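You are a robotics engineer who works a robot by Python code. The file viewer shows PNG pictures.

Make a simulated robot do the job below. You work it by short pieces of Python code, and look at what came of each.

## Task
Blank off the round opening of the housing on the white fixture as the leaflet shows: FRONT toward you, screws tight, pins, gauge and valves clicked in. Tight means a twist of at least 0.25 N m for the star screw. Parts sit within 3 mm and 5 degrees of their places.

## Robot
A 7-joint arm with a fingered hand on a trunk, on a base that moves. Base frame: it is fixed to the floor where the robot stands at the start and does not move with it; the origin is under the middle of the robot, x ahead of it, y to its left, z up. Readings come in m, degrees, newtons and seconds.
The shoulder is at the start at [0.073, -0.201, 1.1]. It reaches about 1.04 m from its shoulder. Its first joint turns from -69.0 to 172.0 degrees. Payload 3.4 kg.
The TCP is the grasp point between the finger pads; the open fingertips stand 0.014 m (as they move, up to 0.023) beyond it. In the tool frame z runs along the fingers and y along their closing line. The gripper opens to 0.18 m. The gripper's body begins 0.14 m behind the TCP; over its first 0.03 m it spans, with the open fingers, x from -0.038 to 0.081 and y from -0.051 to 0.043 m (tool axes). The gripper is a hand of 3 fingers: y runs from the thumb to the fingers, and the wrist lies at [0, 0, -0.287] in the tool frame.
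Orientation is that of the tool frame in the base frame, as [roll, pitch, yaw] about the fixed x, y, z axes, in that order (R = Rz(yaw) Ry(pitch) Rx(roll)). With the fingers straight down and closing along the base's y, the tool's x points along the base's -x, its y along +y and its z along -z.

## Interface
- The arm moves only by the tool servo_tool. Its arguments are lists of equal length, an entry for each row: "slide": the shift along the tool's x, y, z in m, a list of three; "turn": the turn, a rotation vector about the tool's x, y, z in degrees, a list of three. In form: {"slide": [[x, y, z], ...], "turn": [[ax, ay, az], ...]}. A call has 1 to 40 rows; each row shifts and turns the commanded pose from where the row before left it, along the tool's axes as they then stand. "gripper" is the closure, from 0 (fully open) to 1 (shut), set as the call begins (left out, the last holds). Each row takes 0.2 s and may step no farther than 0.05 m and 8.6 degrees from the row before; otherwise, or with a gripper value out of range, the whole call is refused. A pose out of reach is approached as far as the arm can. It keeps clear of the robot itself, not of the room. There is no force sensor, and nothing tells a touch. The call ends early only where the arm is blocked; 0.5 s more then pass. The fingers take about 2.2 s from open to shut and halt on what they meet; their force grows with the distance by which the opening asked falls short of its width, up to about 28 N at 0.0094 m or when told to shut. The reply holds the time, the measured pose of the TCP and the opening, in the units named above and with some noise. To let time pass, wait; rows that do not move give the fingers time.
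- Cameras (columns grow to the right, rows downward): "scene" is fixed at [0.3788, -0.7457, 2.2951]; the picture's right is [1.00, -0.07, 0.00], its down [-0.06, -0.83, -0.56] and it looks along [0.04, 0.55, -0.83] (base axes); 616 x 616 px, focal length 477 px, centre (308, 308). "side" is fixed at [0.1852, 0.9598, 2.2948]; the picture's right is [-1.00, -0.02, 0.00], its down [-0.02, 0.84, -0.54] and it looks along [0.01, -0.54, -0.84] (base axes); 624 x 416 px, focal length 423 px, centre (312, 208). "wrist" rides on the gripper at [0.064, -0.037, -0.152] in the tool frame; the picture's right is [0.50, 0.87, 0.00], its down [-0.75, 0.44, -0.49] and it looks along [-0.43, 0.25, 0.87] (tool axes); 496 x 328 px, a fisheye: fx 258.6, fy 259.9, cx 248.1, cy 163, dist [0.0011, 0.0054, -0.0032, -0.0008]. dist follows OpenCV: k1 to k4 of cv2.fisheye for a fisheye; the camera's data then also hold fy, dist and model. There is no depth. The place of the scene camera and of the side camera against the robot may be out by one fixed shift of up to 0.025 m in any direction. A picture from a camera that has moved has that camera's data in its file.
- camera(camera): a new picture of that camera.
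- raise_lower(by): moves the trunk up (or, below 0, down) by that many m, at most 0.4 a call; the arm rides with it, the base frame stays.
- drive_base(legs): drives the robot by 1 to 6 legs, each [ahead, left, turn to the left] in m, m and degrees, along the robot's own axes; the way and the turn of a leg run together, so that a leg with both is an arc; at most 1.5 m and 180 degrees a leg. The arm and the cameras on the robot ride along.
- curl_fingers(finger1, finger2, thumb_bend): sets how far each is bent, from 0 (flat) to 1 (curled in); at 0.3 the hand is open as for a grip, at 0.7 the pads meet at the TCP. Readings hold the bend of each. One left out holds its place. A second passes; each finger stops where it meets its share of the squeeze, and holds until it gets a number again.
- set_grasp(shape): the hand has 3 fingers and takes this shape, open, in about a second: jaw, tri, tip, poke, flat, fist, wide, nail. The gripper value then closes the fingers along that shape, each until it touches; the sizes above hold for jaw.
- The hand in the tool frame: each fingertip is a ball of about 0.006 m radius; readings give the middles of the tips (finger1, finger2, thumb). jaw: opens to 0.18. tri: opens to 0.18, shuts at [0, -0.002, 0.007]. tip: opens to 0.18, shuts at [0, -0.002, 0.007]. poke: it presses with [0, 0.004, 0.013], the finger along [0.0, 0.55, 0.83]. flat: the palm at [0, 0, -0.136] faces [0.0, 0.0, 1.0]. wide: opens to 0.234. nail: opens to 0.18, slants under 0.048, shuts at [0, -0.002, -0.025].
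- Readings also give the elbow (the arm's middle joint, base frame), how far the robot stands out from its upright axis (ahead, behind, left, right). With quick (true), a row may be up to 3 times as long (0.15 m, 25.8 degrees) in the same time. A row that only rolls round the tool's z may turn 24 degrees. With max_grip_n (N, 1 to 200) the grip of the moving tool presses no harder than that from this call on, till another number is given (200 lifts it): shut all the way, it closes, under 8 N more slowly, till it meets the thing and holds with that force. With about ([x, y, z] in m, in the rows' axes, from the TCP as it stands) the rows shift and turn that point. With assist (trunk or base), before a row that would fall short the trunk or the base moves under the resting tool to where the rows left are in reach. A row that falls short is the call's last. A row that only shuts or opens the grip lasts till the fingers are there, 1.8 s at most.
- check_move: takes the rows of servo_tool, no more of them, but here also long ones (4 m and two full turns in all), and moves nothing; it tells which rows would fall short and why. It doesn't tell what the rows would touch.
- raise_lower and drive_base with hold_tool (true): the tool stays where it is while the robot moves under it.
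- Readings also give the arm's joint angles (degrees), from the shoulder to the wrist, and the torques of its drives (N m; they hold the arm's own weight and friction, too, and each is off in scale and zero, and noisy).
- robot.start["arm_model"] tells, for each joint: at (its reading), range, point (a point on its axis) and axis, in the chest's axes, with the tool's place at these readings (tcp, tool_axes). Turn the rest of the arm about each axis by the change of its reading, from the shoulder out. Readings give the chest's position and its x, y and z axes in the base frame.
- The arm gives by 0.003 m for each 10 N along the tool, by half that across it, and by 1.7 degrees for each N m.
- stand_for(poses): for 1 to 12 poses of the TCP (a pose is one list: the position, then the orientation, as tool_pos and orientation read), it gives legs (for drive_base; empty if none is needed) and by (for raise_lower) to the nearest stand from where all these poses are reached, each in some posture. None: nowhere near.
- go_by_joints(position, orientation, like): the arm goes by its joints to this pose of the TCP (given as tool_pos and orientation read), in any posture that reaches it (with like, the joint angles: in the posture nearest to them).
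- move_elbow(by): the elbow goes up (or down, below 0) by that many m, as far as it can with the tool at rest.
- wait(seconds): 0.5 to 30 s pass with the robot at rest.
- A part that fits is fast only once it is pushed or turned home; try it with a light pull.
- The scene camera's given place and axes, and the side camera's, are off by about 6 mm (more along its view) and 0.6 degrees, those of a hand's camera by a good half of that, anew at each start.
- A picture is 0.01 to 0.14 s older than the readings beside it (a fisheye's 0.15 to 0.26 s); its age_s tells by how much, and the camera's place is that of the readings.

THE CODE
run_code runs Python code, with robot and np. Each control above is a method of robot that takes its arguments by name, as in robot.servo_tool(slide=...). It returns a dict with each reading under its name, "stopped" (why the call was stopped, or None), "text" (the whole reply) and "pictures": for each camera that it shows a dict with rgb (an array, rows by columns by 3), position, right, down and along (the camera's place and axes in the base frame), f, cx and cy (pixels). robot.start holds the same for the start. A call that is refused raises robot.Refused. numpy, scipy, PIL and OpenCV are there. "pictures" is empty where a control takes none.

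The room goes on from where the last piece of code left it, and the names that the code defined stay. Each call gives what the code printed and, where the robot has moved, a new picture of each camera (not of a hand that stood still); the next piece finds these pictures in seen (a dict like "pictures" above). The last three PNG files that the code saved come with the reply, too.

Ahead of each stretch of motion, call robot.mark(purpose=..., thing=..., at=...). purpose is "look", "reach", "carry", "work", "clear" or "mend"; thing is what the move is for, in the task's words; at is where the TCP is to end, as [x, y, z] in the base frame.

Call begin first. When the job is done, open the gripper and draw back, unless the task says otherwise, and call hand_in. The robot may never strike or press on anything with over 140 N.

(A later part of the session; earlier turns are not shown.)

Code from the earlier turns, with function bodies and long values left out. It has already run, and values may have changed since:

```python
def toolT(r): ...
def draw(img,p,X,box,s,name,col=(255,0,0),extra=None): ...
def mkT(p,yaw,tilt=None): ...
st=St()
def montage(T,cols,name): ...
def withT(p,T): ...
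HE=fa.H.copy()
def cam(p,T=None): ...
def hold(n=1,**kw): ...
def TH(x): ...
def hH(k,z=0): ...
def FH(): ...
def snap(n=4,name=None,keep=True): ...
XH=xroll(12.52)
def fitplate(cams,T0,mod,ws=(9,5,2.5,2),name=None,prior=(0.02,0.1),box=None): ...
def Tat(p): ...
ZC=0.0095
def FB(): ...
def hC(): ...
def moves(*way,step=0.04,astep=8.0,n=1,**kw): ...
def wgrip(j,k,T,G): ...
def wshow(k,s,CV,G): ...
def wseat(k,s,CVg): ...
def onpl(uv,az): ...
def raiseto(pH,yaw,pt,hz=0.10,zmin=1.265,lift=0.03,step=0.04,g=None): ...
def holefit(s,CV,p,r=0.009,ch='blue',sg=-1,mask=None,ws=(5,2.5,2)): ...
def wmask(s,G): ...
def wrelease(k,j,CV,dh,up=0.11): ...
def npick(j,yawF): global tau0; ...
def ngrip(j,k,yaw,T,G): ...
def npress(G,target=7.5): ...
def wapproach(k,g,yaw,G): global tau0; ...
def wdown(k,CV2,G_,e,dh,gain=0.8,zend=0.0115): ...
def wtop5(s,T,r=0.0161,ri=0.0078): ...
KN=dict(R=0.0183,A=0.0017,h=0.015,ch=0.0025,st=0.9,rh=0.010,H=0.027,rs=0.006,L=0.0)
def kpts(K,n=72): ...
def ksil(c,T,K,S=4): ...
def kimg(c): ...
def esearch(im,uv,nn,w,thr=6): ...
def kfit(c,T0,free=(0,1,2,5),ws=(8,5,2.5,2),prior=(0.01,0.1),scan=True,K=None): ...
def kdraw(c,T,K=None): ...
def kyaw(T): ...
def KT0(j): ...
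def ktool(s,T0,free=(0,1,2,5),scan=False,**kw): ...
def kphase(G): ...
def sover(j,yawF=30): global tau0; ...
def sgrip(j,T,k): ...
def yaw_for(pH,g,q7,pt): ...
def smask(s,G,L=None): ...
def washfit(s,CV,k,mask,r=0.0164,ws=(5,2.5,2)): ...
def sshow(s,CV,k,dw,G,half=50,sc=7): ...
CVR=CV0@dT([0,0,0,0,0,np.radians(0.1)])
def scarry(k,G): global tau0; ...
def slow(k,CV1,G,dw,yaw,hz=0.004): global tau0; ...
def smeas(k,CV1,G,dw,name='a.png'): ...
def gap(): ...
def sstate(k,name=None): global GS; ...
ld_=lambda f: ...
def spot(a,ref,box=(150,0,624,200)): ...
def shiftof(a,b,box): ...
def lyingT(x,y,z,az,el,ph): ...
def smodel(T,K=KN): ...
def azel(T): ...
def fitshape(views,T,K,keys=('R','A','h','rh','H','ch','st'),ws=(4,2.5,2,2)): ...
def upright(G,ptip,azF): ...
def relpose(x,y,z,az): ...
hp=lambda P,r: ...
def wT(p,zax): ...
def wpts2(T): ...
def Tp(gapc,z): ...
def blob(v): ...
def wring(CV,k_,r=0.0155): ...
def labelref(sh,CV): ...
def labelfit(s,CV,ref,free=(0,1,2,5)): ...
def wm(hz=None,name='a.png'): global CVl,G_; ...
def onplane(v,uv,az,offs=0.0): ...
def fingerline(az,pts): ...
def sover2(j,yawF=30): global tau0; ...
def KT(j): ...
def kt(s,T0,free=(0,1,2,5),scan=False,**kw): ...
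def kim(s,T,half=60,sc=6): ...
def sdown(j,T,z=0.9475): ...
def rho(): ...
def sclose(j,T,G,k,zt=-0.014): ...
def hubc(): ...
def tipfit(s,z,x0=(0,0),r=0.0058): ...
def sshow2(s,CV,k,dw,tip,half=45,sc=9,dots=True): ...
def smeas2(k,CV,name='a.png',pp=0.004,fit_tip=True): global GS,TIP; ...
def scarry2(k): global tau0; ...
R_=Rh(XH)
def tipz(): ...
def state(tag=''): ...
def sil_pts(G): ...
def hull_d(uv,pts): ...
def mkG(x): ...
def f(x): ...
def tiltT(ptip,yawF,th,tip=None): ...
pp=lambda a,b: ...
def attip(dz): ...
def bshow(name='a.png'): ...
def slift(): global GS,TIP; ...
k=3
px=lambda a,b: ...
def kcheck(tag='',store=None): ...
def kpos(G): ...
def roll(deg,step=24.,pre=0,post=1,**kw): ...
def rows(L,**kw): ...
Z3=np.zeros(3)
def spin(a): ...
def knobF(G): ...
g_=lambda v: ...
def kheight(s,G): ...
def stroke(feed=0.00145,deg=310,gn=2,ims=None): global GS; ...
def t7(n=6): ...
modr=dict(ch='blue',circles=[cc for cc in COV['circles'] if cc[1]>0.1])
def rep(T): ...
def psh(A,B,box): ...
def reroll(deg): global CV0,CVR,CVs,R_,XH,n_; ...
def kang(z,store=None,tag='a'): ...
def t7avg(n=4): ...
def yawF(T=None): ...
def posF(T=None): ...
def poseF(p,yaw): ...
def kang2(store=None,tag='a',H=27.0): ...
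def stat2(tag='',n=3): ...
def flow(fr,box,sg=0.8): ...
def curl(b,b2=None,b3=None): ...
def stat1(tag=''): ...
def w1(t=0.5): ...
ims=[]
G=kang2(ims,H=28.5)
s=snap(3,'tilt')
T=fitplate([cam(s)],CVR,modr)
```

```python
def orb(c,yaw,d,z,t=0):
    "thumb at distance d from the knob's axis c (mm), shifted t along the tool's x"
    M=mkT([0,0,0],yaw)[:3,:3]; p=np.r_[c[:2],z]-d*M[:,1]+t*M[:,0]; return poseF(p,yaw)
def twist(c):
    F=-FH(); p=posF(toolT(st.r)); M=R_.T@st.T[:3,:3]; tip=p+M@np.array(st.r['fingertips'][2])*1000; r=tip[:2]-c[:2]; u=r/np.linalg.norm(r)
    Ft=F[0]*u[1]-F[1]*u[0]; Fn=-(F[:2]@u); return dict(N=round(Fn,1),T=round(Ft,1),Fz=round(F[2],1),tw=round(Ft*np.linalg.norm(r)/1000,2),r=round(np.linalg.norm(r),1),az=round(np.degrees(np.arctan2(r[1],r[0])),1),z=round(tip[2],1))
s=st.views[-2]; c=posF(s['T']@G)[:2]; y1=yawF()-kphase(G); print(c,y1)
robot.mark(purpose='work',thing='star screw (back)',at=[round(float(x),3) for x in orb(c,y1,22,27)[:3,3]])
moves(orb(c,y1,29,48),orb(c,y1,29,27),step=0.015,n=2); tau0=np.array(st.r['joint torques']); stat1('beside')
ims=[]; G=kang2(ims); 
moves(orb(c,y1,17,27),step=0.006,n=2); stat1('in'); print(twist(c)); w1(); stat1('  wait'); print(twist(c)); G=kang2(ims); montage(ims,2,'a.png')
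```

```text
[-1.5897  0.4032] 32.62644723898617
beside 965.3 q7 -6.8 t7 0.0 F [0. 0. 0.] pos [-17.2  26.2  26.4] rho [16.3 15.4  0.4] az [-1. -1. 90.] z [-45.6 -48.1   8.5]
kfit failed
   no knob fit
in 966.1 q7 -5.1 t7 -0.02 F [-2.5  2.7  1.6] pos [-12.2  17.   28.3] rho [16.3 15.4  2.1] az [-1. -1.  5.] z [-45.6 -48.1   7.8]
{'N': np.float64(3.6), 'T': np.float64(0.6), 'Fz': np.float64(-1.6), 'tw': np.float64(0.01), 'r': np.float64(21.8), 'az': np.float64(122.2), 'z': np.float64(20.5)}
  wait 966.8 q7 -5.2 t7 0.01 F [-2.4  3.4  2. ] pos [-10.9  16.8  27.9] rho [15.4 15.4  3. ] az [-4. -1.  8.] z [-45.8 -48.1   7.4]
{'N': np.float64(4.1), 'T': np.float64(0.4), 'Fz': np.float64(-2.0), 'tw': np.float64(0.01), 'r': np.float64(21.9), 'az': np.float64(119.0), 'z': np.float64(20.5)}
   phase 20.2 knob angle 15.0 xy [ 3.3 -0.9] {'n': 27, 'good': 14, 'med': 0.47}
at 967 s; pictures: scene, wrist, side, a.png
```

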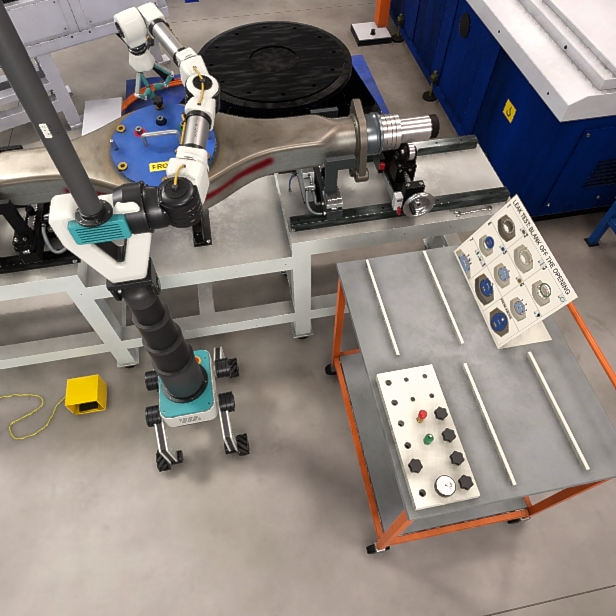

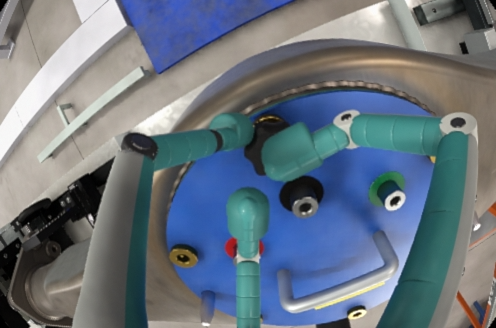

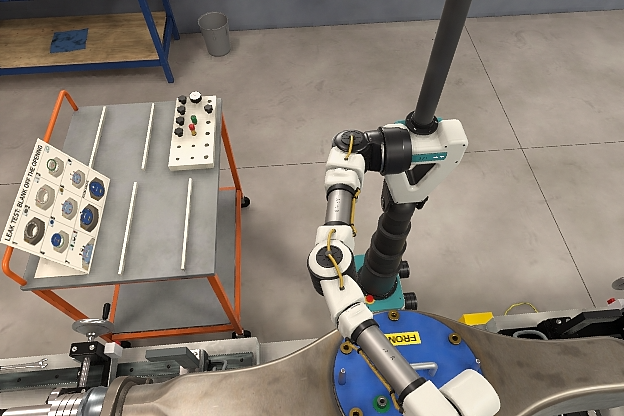

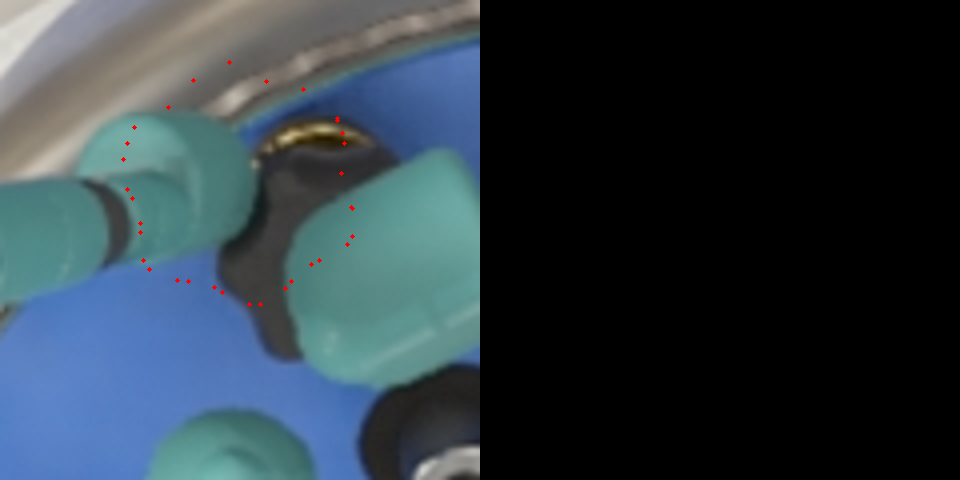

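```python
def kang3(c,store=None,H=28.0):
    s=snap(2,'p'); Tk=TH(XH)@Tat(hH(k,ZC+0.008)+np.r_[c[:2],H]/1000); T,G=kt(s,Tk,free=(0,1,5),scan=True)
    if T is None: print('   no knob fit'); return None
    I=np.clip((s['rgb']/255.)**0.7*255,0,255).astype(np.uint8); im=draw(I,cam(s),kdraw(cam(s),T,KN)[::2],(200,85,320,205),4,None)
    if store is not None: store.append(im)
    M=R_.T@T[:3,:3]; a=(-np.degrees(np.arctan2(M[1,0],M[0,0])))%60
    print('   KNOB',round(a,1),'phase',round(kphase(G),1),'at',posF(T)[:2].round(1),kfit.info); return a
ims=[]; kang3(c,ims)
moves(orb(c,y1,6,24.5),step=0.006,n=1); stat1('in'); print(twist(c))
for t in (5,10):
    moves(orb(c,y1,6,24.5,t),step=0.006,n=1); stat1('t%d'%t); tw=twist(c); print(tw); kang3(c,ims)
    if tw['z']>28: break
montage(ims,3,'a.png')
```

```text
KNOB 26.9 phase -0.8 at [-0.1 -1.1] {'n': 36, 'good': 34, 'med': 0.17}
in 970.6 q7 -3.7 t7 0.07 F [-6.7  9.5  5.4] pos [-8.   7.9 27.9] rho [15.4 15.4  8.4] az [-4. -1. -2.] z [-45.8 -48.1  10.4]
{'N': np.float64(11.6), 'T': np.float64(-0.6), 'Fz': np.float64(-5.4), 'tw': np.float64(-0.01), 'r': np.float64(18.3), 'az': np.float64(127.9), 'z': np.float64(17.5)}
t5 971.9 q7 -4.5 t7 0.09 F [-6.4  9.2  4.1] pos [-2.7 11.  27.9] rho [15.4 15.4  8.8] az [-4. -1. -2.] z [-45.8 -48.1   9.8]
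{'N': np.float64(10.8), 'T': np.float64(3.1), 'Fz': np.float64(-4.1), 'tw': np.float64(0.06), 'r': np.float64(18.9), 'az': np.float64(108.7), 'z': np.float64(18.1)}
   KNOB 25.6 phase -2.1 at [ 2.6 -1. ] {'n': 56, 'good': 45, 'med': 0.16}
t10 973.9 q7 -5.2 t7 0.01 F [-6.4  8.9  5.2] pos [ 1.1 12.8 28.9] rho [15.4 15.4  9.7] az [-4. -1.  3.] z [-45.8 -48.1   9.9]
{'N': np.float64(9.5), 'T': np.float64(5.5), 'Fz': np.float64(-5.2), 'tw': np.float64(0.12), 'r': np.float64(21.0), 'az': np.float64(95.9), 'z': np.float64(19.0)}
   KNOB 25.1 phase -2.6 at [3.3 0.8] {'n': 65, 'good': 51, 'med': 0.2}
at 974 s; pictures: scene, wrist, side, a.png
```

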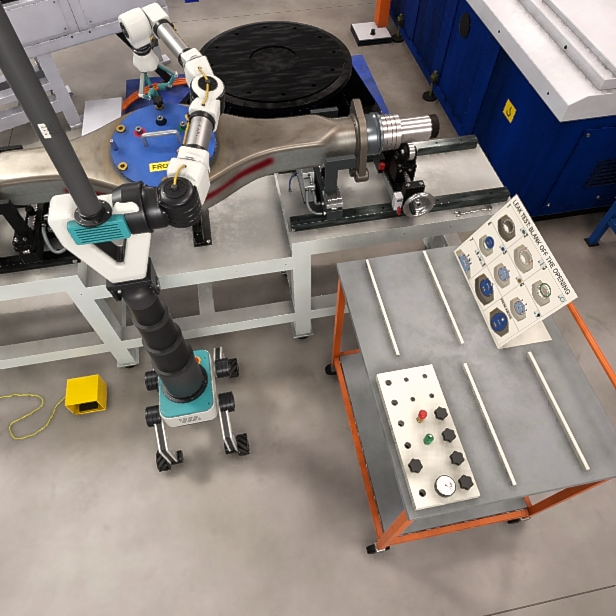

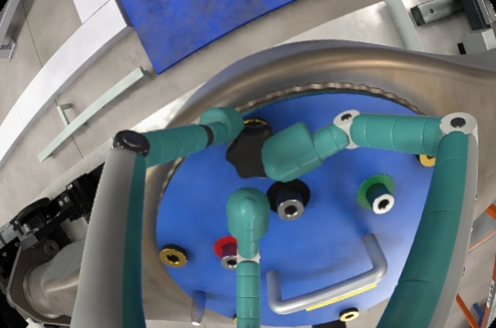

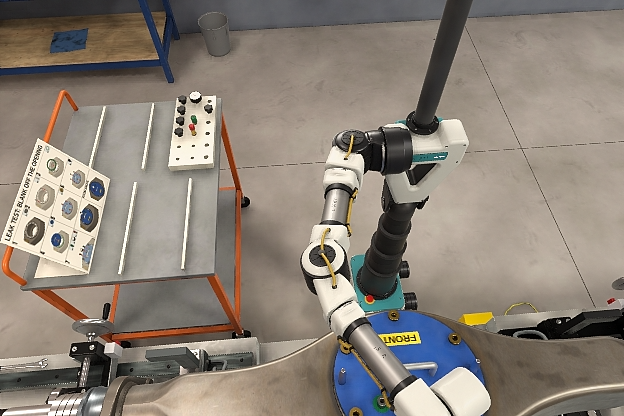

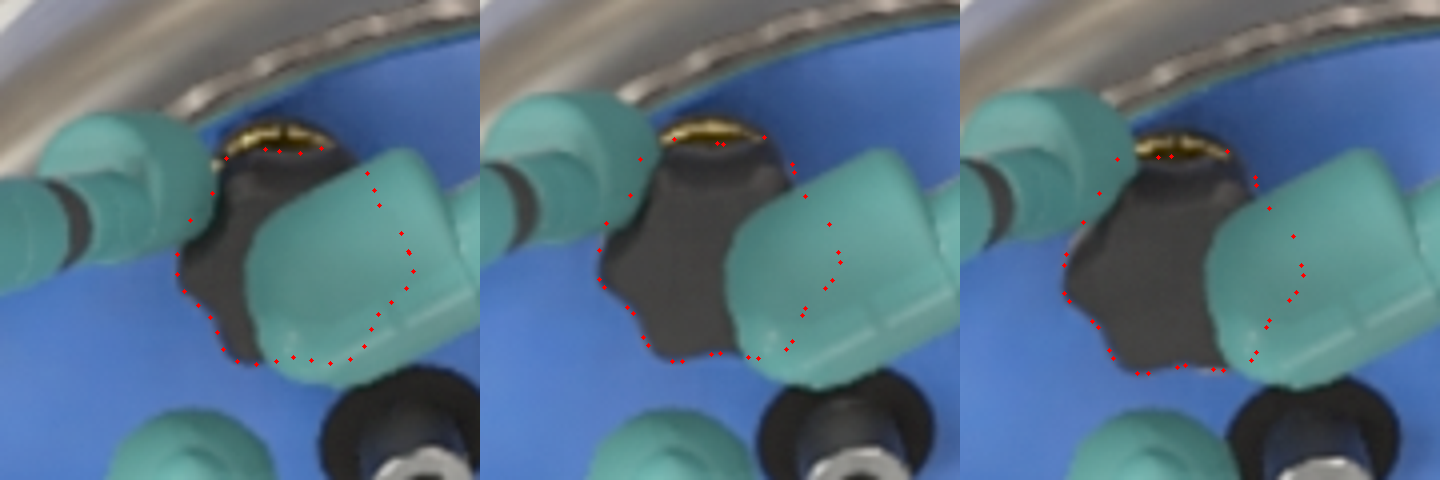

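```python
moves(orb(c,y1,30,27,4),step=0.012,n=2); stat1('off')
for s in [v for v in st.views if v.get('name')=='p']:
    Tk=TH(XH)@Tat(hH(k,ZC+0.008)+np.r_[c[:2],28]/1000); s2=dict(s); s2['T']=s['Tm']
    G0=np.linalg.inv(s['Tm'])@Tk; T,G=kt(s,s['T']@G0,free=(0,1,5),scan=True); tip=np.array(s['rd']['fingertips'][2])
    print(s['rd']['time_s'],'knob in tool',np.round(G[:3,3]*1000,1),'tip',tip*1000,'tip-knob',np.round((tip-G[:3,3])*1000,1),'phase',round(kphase(G),1),'knob pos by measured',posF(s['Tm']@G).round(1))
ims=[]; kang3(c,ims); s=snap(3,'tilt'); T=fitplate([cam(s)],CVR,modr); rep(T); montage(ims,1,'a.png')
```

```text
off 975.1 q7 -7.7 t7 0.11 F [-0.3 -0.2 -0.8] pos [-13.8  27.3  26. ] rho [15.4 15.4  0.7] az [ -4.  -1. 117.] z [-45.8 -48.1   7.3]
966.8 knob in tool [ 0.2 19.3 -0.1] tip [ 0.4 -3.   7.4] tip-knob [  0.2 -22.3   7.5] phase -1.0 knob pos by measured [-0.5  0.6 28. ]
971.9 knob in tool [-4.1 10.4 -0.1] tip [-0.3 -8.8  9.8] tip-knob [  3.8 -19.2   9.9] phase -1.8 knob pos by measured [-0.5  0.1 28. ]
973.9 knob in tool [-8.1  9.5  0.8] tip [ 0.5 -9.7  9.9] tip-knob [  8.6 -19.2   9.1] phase -2.3 knob pos by measured [-0.7  0.5 28. ]
   KNOB 25.2 phase -2.7 at [-3.2 -0.4] {'n': 60, 'good': 58, 'med': 0.13}
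  plate: n [16] med px 0.12
   vs CVR [12.8 -7.8 32.4] [-2.77  8.24 -0.46] tilt 5.12
at 975 s; pictures: scene, wrist, side, a.png
```

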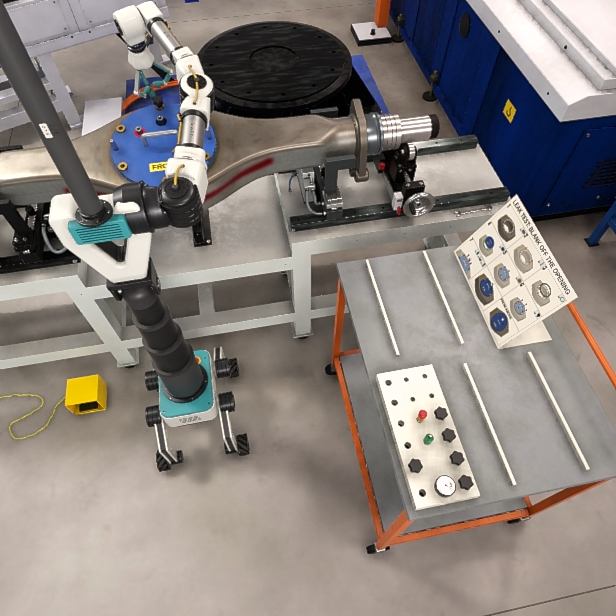

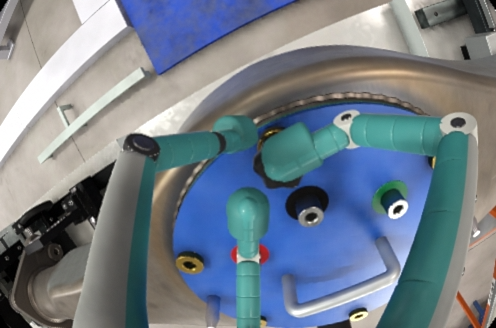

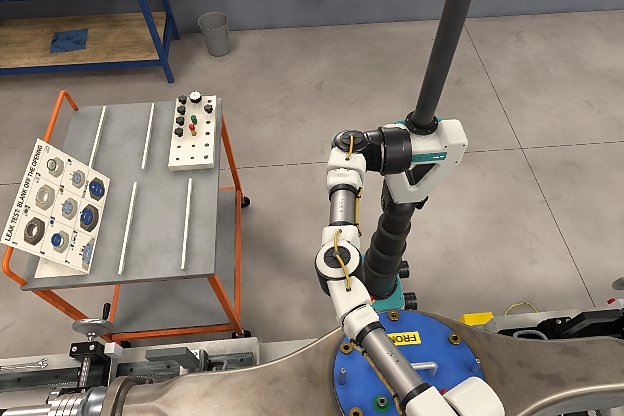

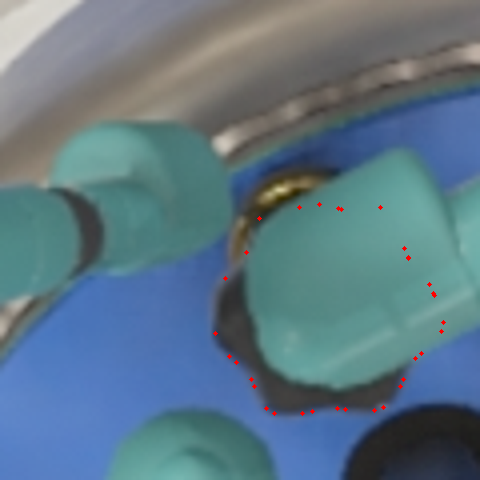

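```python
c=np.array([-1.2,0.2]); yk=y1+2.0
moves(orb(c,y1,28,50),poseF([c[0],c[1],62],yk),step=0.02,n=0)
st.r=robot.set_grasp(shape='jaw')
rows([(Z3,0)]*3,gripper=0.76,max_grip_n=200)
moves(poseF([c[0],c[1],26],yk),step=0.015,n=3); tau0=np.array(st.r['joint torques']); stat1('round')
ims=[]; G=kang2(ims,H=28); print(posF(st.p['Tm']@G)); s=snap(3,'tilt'); T=fitplate([cam(s)],CVR,modr); rep(T); montage(ims,1,'a.png')
```

```text
round 981.3 q7 -4.8 t7 -0.04 F [0. 0. 0.] pos [-2.9  0.9 26.7] rho [27.9 27.6 28.4] az [ 2.  0. -0.] z [7.2 6.5 6.4]
   phase -1.7 knob angle 53.5 xy [-0.7  1.9] {'n': 106, 'good': 86, 'med': 0.25}
[-2.3905 -1.0417 28.0086]
  plate: n [175] med px 0.2
   vs CVR [-1.   1.3  0.6] [-0.01  0.4   0.65] tilt 12.17
at 981 s; pictures: scene, wrist, side, a.png
```

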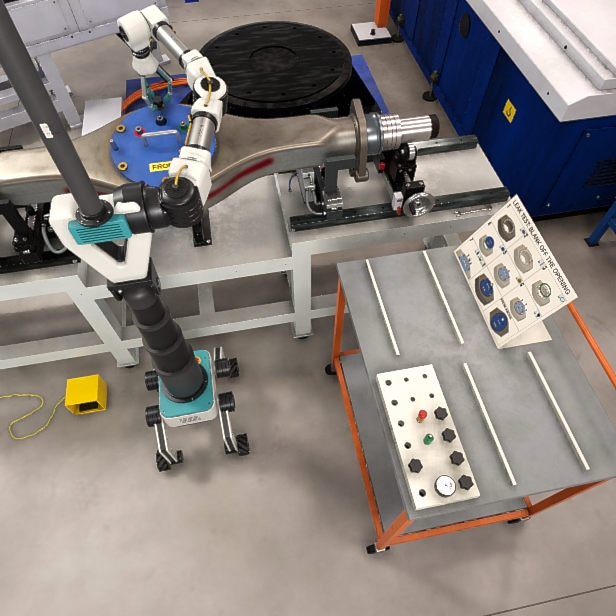

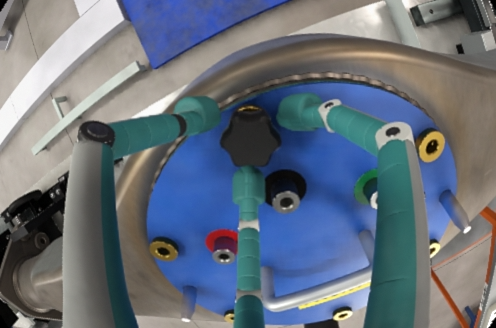

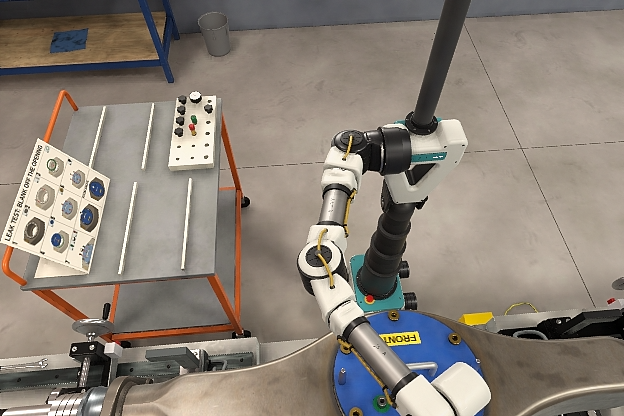

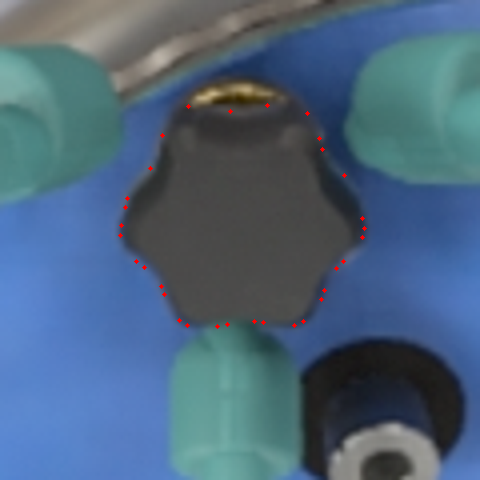

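```python
ims=[]
rows([(Z3,-1.7),([0,0,-0.002],0),([0,0,-0.003],0),(Z3,0)],gripper=0.835); stat1('g1')
rows([([0,0,-0.002],0),([0,0,-0.003],0),(Z3,0)],gripper=0.87); stat1('g2')
z=posF(toolT(st.r))[2]
if 22<z<33:
    for i in range(4):
        rows([(Z3,12),(Z3,0)]); stat1('turn'); G=kang2(ims,H=28); z=posF(toolT(st.r))[2]
        if G is None or not(21<z<34) or st.r['joint torques'][6]>0.45 or not(-23<kphase(G)<10): break
    montage(ims,2,'a.png')
```

```text
g1 982.8 q7 -6.6 t7 0.04 F [ 2.7  2.5 20.6] pos [-0.4  0.1 33.7] rho [19.1 19.2 18.3] az [ 2. -0.  1.] z [5.3 5.1 5.1]
g2 983.7 q7 -6.8 t7 -0.03 F [ 2.7  4.6 23.5] pos [-0.2  1.2 29.8] rho [18.4 18.4 17. ] az [3. 2. 2.] z [4.8 4.9 3.5]
turn 984.6 q7 4.8 t7 0.09 F [-1.8  2.5 20.2] pos [-4.9  0.9 28.5] rho [21.5 16.3 15.1] az [-16. -22.   2.] z [4.6 5.1 3.8]
   phase -10.3 knob angle 54.5 xy [2.7 0.8] {'n': 53, 'good': 48, 'med': 0.19}
turn 985.6 q7 16.8 t7 0.05 F [-8.6  2.9 15.8] pos [-8.1 -0.8 27. ] rho [26.8 14.9 15.1] az [-34. -51.   2.] z [5.  2.8 3.8]
   phase -22.0 knob angle 54.8 xy [7.4 0.2] {'n': 51, 'good': 44, 'med': 0.15}
turn 986.7 q7 29.0 t7 0.14 F [-13.4   7.4  11.9] pos [-12.9   1.2  25.4] rho [30.5 16.3 13. ] az [-43. -68.   3.] z [5.3 2.2 3.8]
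   phase 29.1 knob angle 58.1 xy [11.1  0.3] {'n': 51, 'good': 42, 'med': 0.16}
at 987 s; pictures: scene, wrist, side, a.png
```

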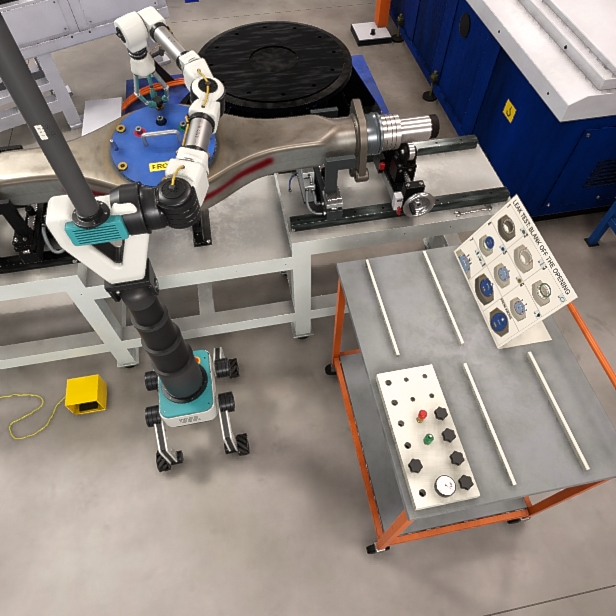

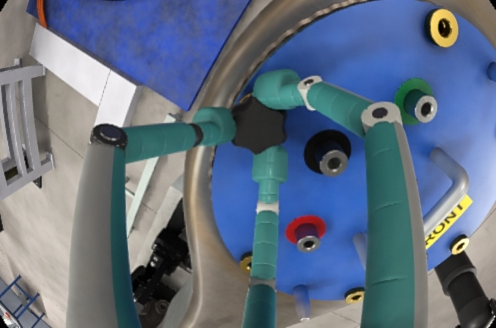

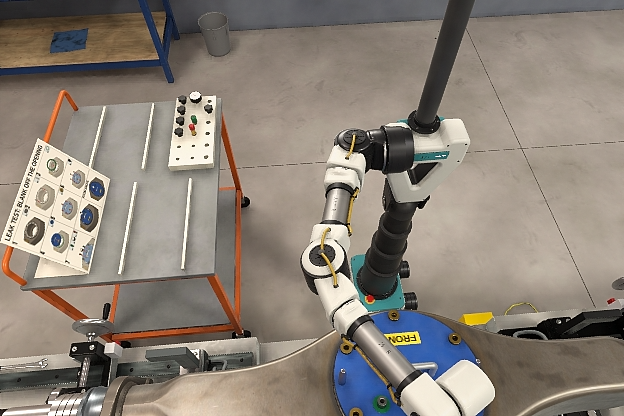

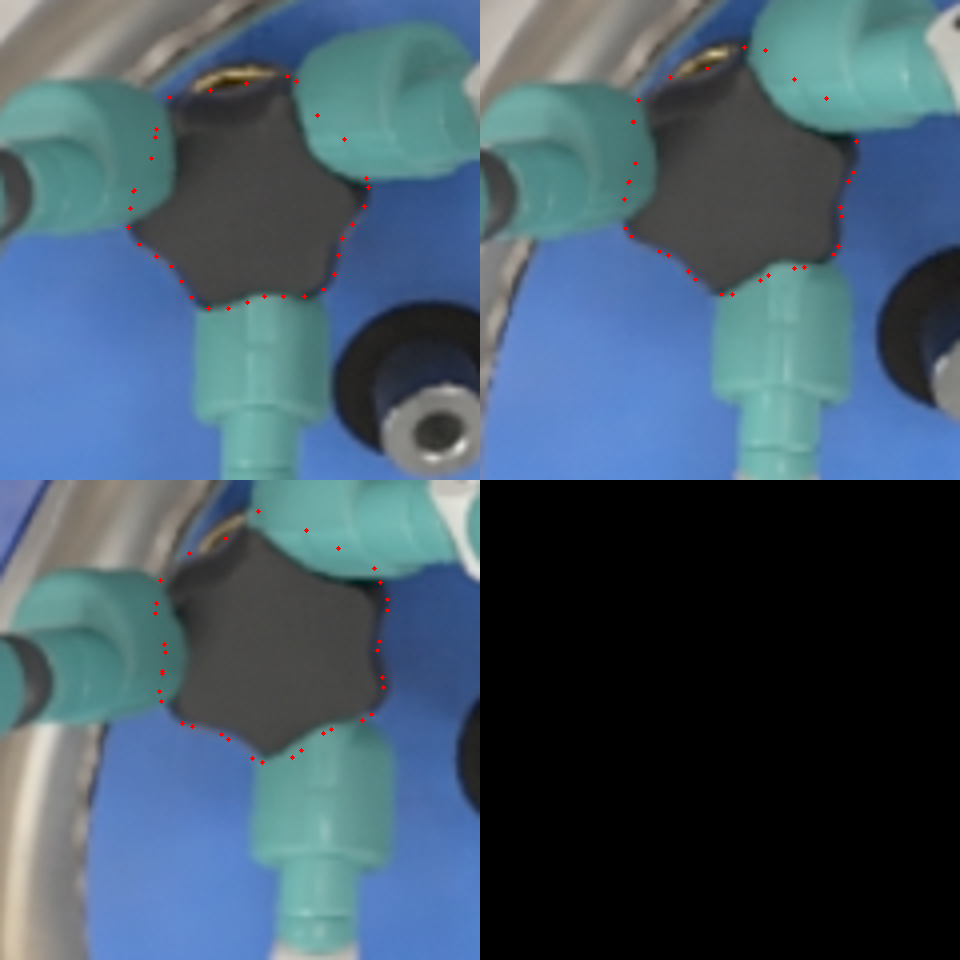

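```python
s=st.views[-1]; s2=dict(s); T=fitplate([withT(s,s['Tm']@HE)],CVR,modr); rep(T)
rows([([0,0,0.005],-8),([0,0,0.005],-8),([0,0,0.002],-8),(Z3,-8),(Z3,0),(Z3,0)],gripper=0.74); stat1('open'); print(posF())
ims=[]; G=kang2(ims,H=26); s=snap(3,'tilt'); T=fitplate([cam(s)],CVR,modr); rep(T); montage(ims,1,'a.png')
```

```text
plate: n [121] med px 0.09
   vs CVR [0.2 2.2 0.8] [0.03 0.74 0.05] tilt 11.83
open 988.4 q7 -2.4 t7 0.01 F [-0.1  0.1 -1. ] pos [-2.7  0.4 27.5] rho [30.5 30.5 29.8] az [1. 0. 0.] z [6.3 7.8 7.6]
[-1.2  0.2 28. ]
   phase -3.3 knob angle 54.3 xy [-0.7  0.7] {'n': 123, 'good': 99, 'med': 0.24}
  plate: n [175] med px 0.19
   vs CVR [ 0.3 -0.1  1.2] [ 0.1   0.52 -0.05] tilt 12.05
at 988 s; pictures: scene, wrist, side, a.png
```

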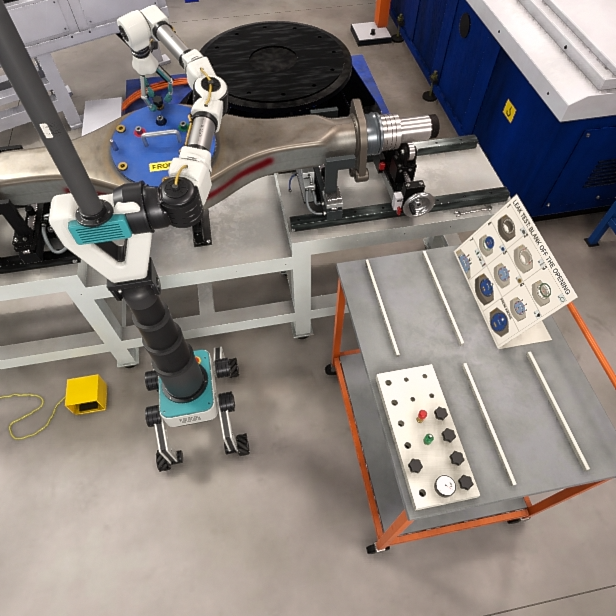

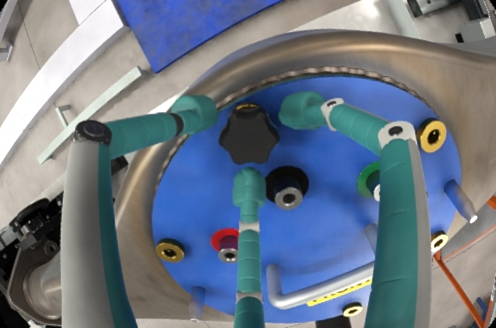

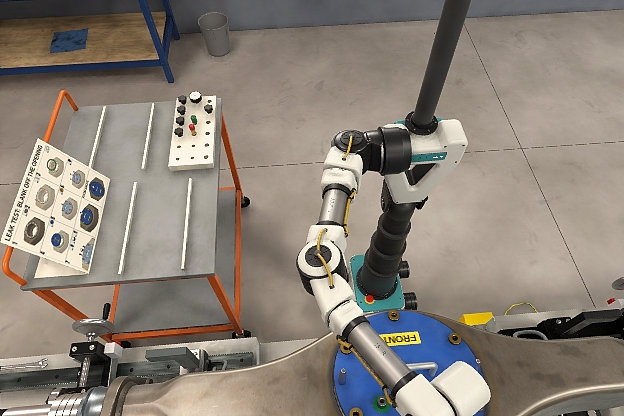

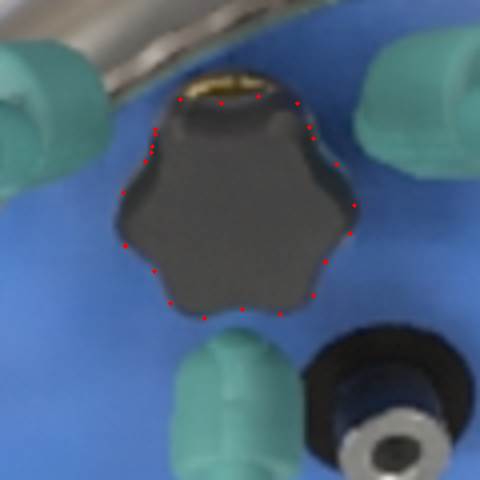

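```python
def lobe(c,az,r,z,t=0):
    "thumb on the knob's top at azimuth az; the finger points along the clockwise tangent; t = lead along it"
    u=np.array([np.cos(np.radians(az)),np.sin(np.radians(az)),0]); v=np.array([u[1],-u[0],0]); return poseF(np.r_[c[:2],z]+r*u+t*v,az)
c=np.array([-1.2,0.6]); az=yawF()-kphase(G); print(az)
moves(poseF([c[0],c[1],62],az),step=0.02,n=0)
st.r=robot.set_grasp(shape='poke')
moves(lobe(c,az,15.5,56),lobe(c,az,15.5,49),step=0.01,n=3); tau0=np.array(st.r['joint torques']); stat1('over')
ims=[]; kang3(c,ims,H=27)
moves(lobe(c,az,15.5,35),step=0.007,n=1); stat1('press'); print(twist(c))
for t in (5,10):
    moves(lobe(c,az,15.5,35,t),step=0.006,n=1); stat1('t%d'%t); tw=twist(c); print(tw); kang3(c,ims,H=27)
    if tw['r']>18: break
montage(ims,3,'a.png')
```

```text
35.593143089082936
over 992.2 q7 -7.6 t7 0.03 F [0. 0. 0.] pos [10.4  7.4 49.3] rho [14.6 15.9  0.5] az [ 2.  2. 90.] z [-47.4 -45.6   6.9]
   KNOB 25.0 phase 0.3 at [-0.5  2.4] {'n': 55, 'good': 52, 'med': 0.13}
press 993.0 q7 -8.0 t7 -0.02 F [-0.8  4.3  8.7] pos [ 9.7  9.4 41.4] rho [14.6 15.9  1.1] az [  2.  -2. 185.] z [-47.4 -46.    6.3]
{'N': np.float64(1.8), 'T': np.float64(4.0), 'Fz': np.float64(-8.7), 'tw': np.float64(0.06), 'r': np.float64(13.9), 'az': np.float64(34.5), 'z': np.float64(35.1)}
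t5 993.6 q7 -7.5 t7 0.03 F [-0.9  5.  11.2] pos [11.1  5.9 42.3] rho [14.6 15.9  1.1] az [  2.  -2. 185.] z [-47.4 -46.    6.3]
{'N': np.float64(0.7), 'T': np.float64(5.0), 'Fz': np.float64(-11.2), 'tw': np.float64(0.07), 'r': np.float64(13.6), 'az': np.float64(18.5), 'z': np.float64(36.0)}
   KNOB 26.0 phase 1.2 at [4.7 2. ] {'n': 47, 'good': 38, 'med': 0.19}
t10 994.3 q7 -7.1 t7 0.01 F [-1.   4.5 11.9] pos [15.6  1.1 42.9] rho [14.6 15.9  1.1] az [  2.  -2. 185.] z [-47.4 -46.    6.3]
{'N': np.float64(-1.1), 'T': np.float64(4.5), 'Fz': np.float64(-11.9), 'tw': np.float64(0.08), 'r': np.float64(17.3), 'az': np.float64(-1.4), 'z': np.float64(36.6)}
   KNOB 27.1 phase 2.3 at [3.8 3.4] {'n': 56, 'good': 40, 'med': 0.19}
at 995 s; pictures: scene, wrist, side, a.png
```

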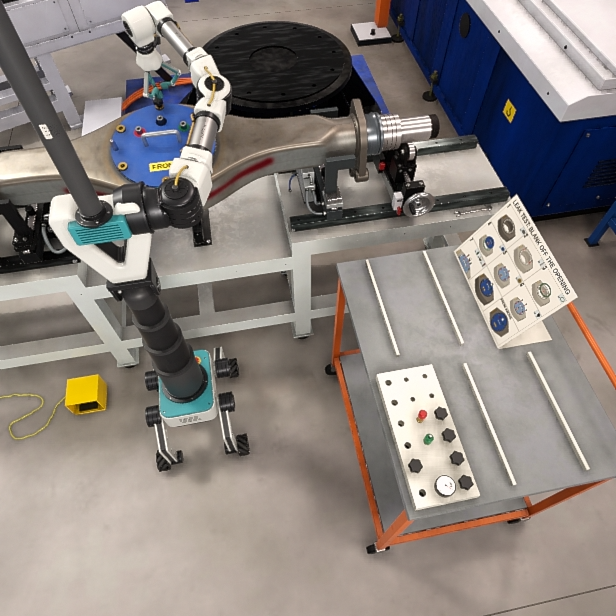

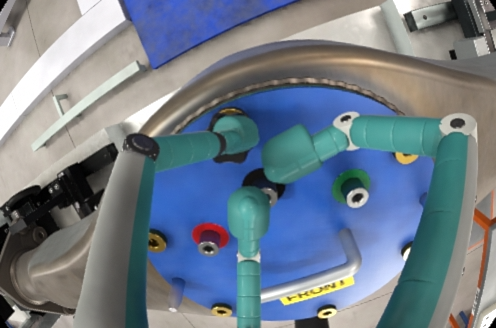

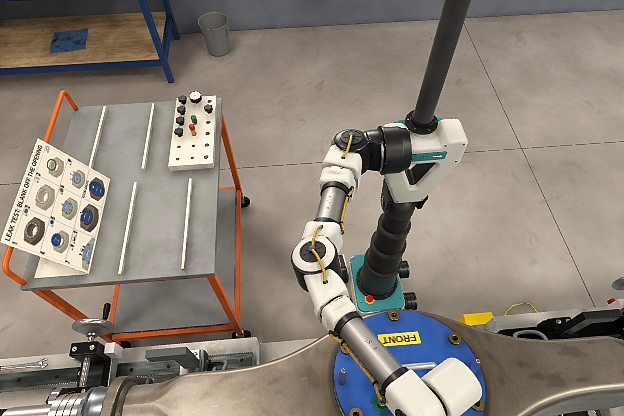

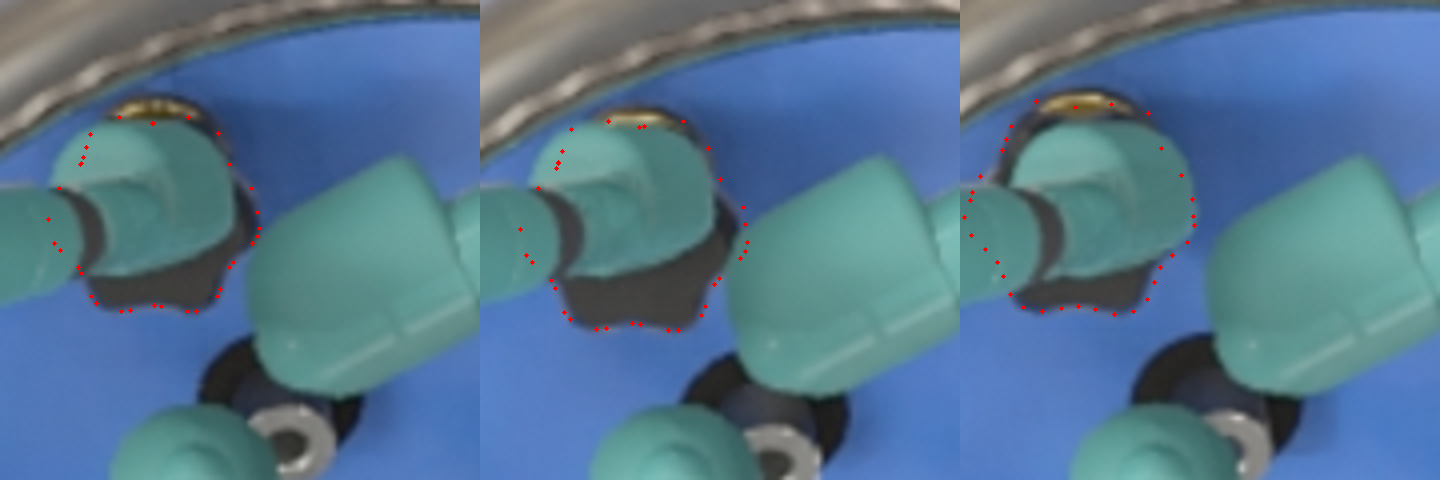

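```python
def kang4(store=None,H=28.0,box=(190,85,310,205)):
    s=snap(1,'p'); s['T']=s['Tm']; Tk=TH(XH)@Tat(hH(k,ZC+0.008)+np.r_[c[:2],H]/1000); T,G=kt(s,Tk,free=(0,1,5),scan=True)
    if T is None: print('   no knob fit'); return None,None
    I=np.clip((s['rgb']/255.)**0.7*255,0,255).astype(np.uint8); im=draw(I,cam(s),kdraw(cam(s),T,KN)[::2],box,4,None)
    if store is not None: store.append(im)
    M=R_.T@T[:3,:3]; a=(-np.degrees(np.arctan2(M[1,0],M[0,0])))%60
    print('   KNOB',round(a,1),'phase',round(kphase(G),1),'at',posF(T)[:2].round(1),kfit.info); return a,kphase(G)
c=np.array([-1.5,0.6]); yk=az-2+60
moves(lobe(c,az,12,58,6),poseF([c[0],c[1],62],az+15),step=0.02,n=0)
st.r=robot.set_grasp(shape='jaw')
moves(poseF([c[0],c[1],40],yk),poseF([c[0],c[1],13.5],yk),step=0.015,n=3,gripper=0.73); tau0=np.array(st.r['joint torques']); stat1('round')
ims=[]; a,ph=kang4(ims,H=27)
rows([(Z3,ph)]+[(Z3,0)]*1+spin(47)+[(Z3,0)],gripper=0.88); stat1('spin'); a,ph=kang4(ims,H=27)
montage(ims,2,'a.png')
```

```text
round 999.9 q7 -63.6 t7 0.09 F [0. 0. 0.] pos [-2.5  1.  14.9] rho [29.6 29.4 29.6] az [-1. -0.  0.] z [6.8 6.1 7. ]
   KNOB 25.2 phase -1.5 at [-0.4 -0.7] {'n': 99, 'good': 64, 'med': 0.41}
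spin 1001.6 q7 -18.2 t7 0.32 F [ -3.6  -5.  -14. ] pos [-3.7 -0.2  8.9] rho [14.5 12.1 13.7] az [-8. -8.  2.] z [6.1 4.3 6.1]
   KNOB 48.3 phase -23.5 at [-1.9 -0.8] {'n': 57, 'good': 47, 'med': 0.27}
at 1002 s; pictures: scene, wrist, side, a.png
```

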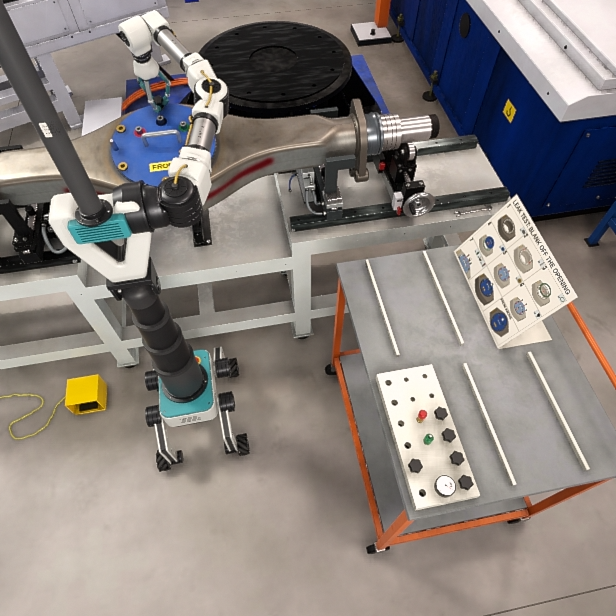

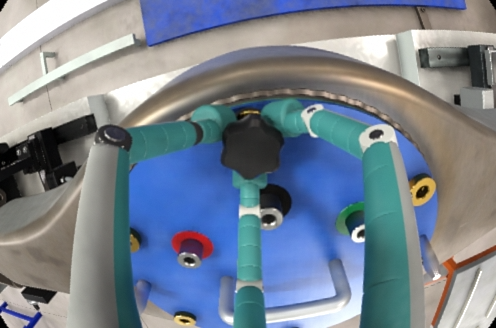

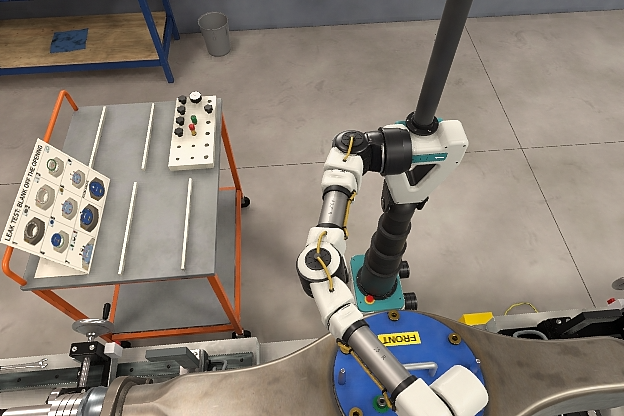

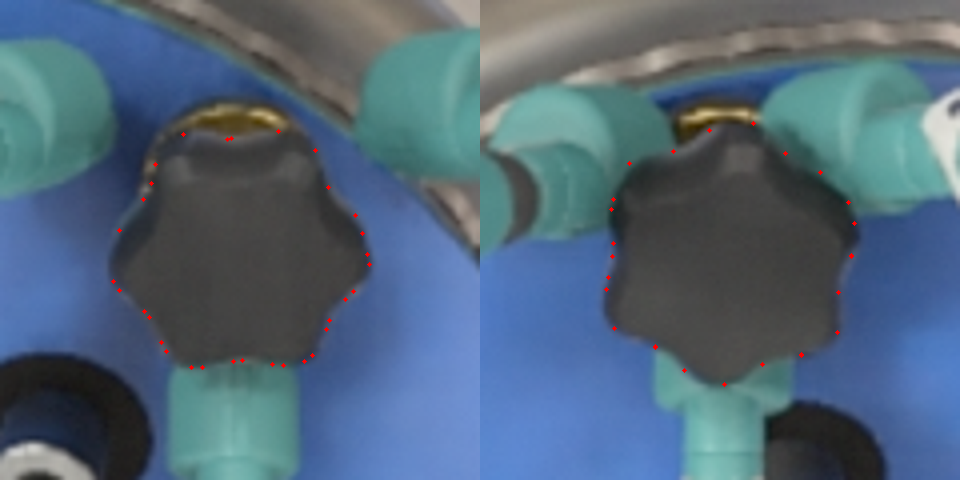

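```python
ims=[]
w1(); stat1('rest'); a,ph=kang4(ims,H=27)
rows(spin(23.5)+[(Z3,0)]); stat1('spin'); a,ph=kang4(ims,H=27)
if rho().min()>10 and -30<ph<-10 and st.r['joint torques'][6]<0.5:
    rows(spin(23.5)+[(Z3,0)]); stat1('spin'); a,ph=kang4(ims,H=27)
montage(ims,3,'a.png')
```

```text
rest 1005.5 q7 -18.3 t7 0.18 F [ -3.2  -1.6 -10.1] pos [-2.4  0.1 10.2] rho [16.5 16.5 19.5] az [-2. -4. -0.] z [7.8 7.  8.4]
   KNOB 48.0 phase -24.0 at [-1.5 -0.6] {'n': 65, 'good': 60, 'med': 0.22}
spin 1007.7 q7 5.4 t7 -0.01 F [ 0.6  0.2 -7.7] pos [ 0.6  1.9 11.9] rho [16.5 17.8 15.8] az [-2.  0.  0.] z [7.8 8.1 8.1]
   KNOB 47.5 phase 11.6 at [-1.6 -0.3] {'n': 69, 'good': 47, 'med': 0.27}
at 1008 s; pictures: scene, wrist, side, a.png
```

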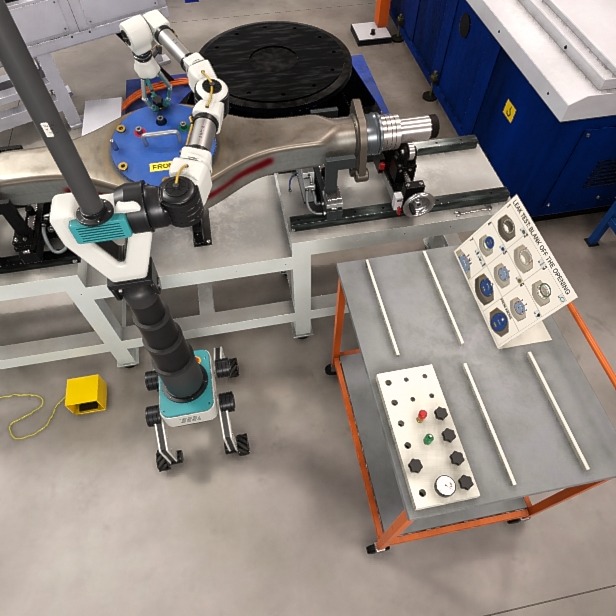

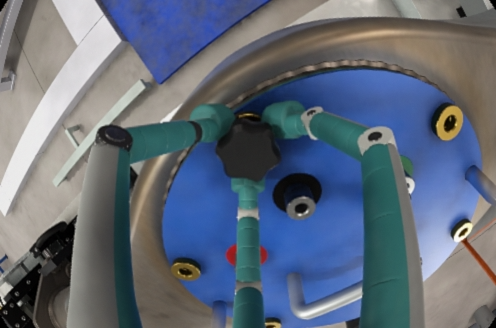

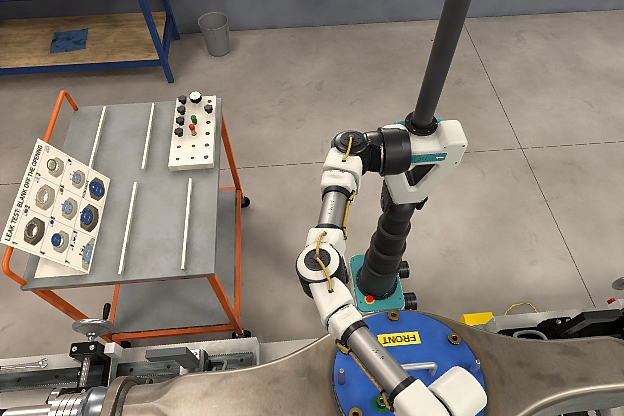

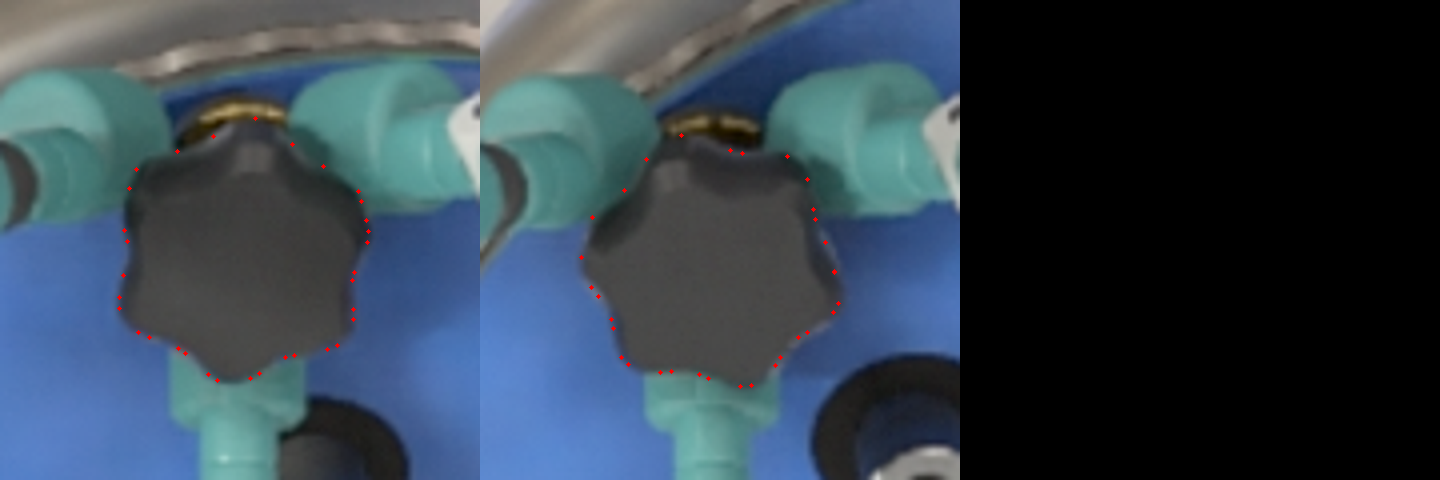

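```python
ims=[]
rows([([0,0,0.002],0),(Z3,4)]+spin(47)+[(Z3,0)],gripper=0.91); stat1('spin'); a,ph=kang4(ims,H=27)
rows([(Z3,0)]*3,gripper=0.76); stat1('open'); a,ph=kang4(ims,H=27)
montage(ims,2,'a.png')
```

```text
spin 1012.9 q7 56.2 t7 0.18 F [-16.2   9.2 -18.4] pos [-7.4  2.3 12.3] rho [18.1 12.7 15.8] az [4. 2. 0.] z [7.  7.6 8.1]
   KNOB 48.5 phase 22.1 at [-2.3 -0.1] {'n': 68, 'good': 45, 'med': 0.39}
open 1015.1 q7 56.2 t7 0.0 F [-0.  -0.3  0.6] pos [ 0.4  0.3 17.1] rho [27.8 27.9 27.9] az [-0.  0.  0.] z [6.6 6.8 6.2]
   KNOB 48.7 phase 21.9 at [-1.  1.] {'n': 106, 'good': 68, 'med': 0.42}
at 1015 s; pictures: scene, wrist, side, a.png
```

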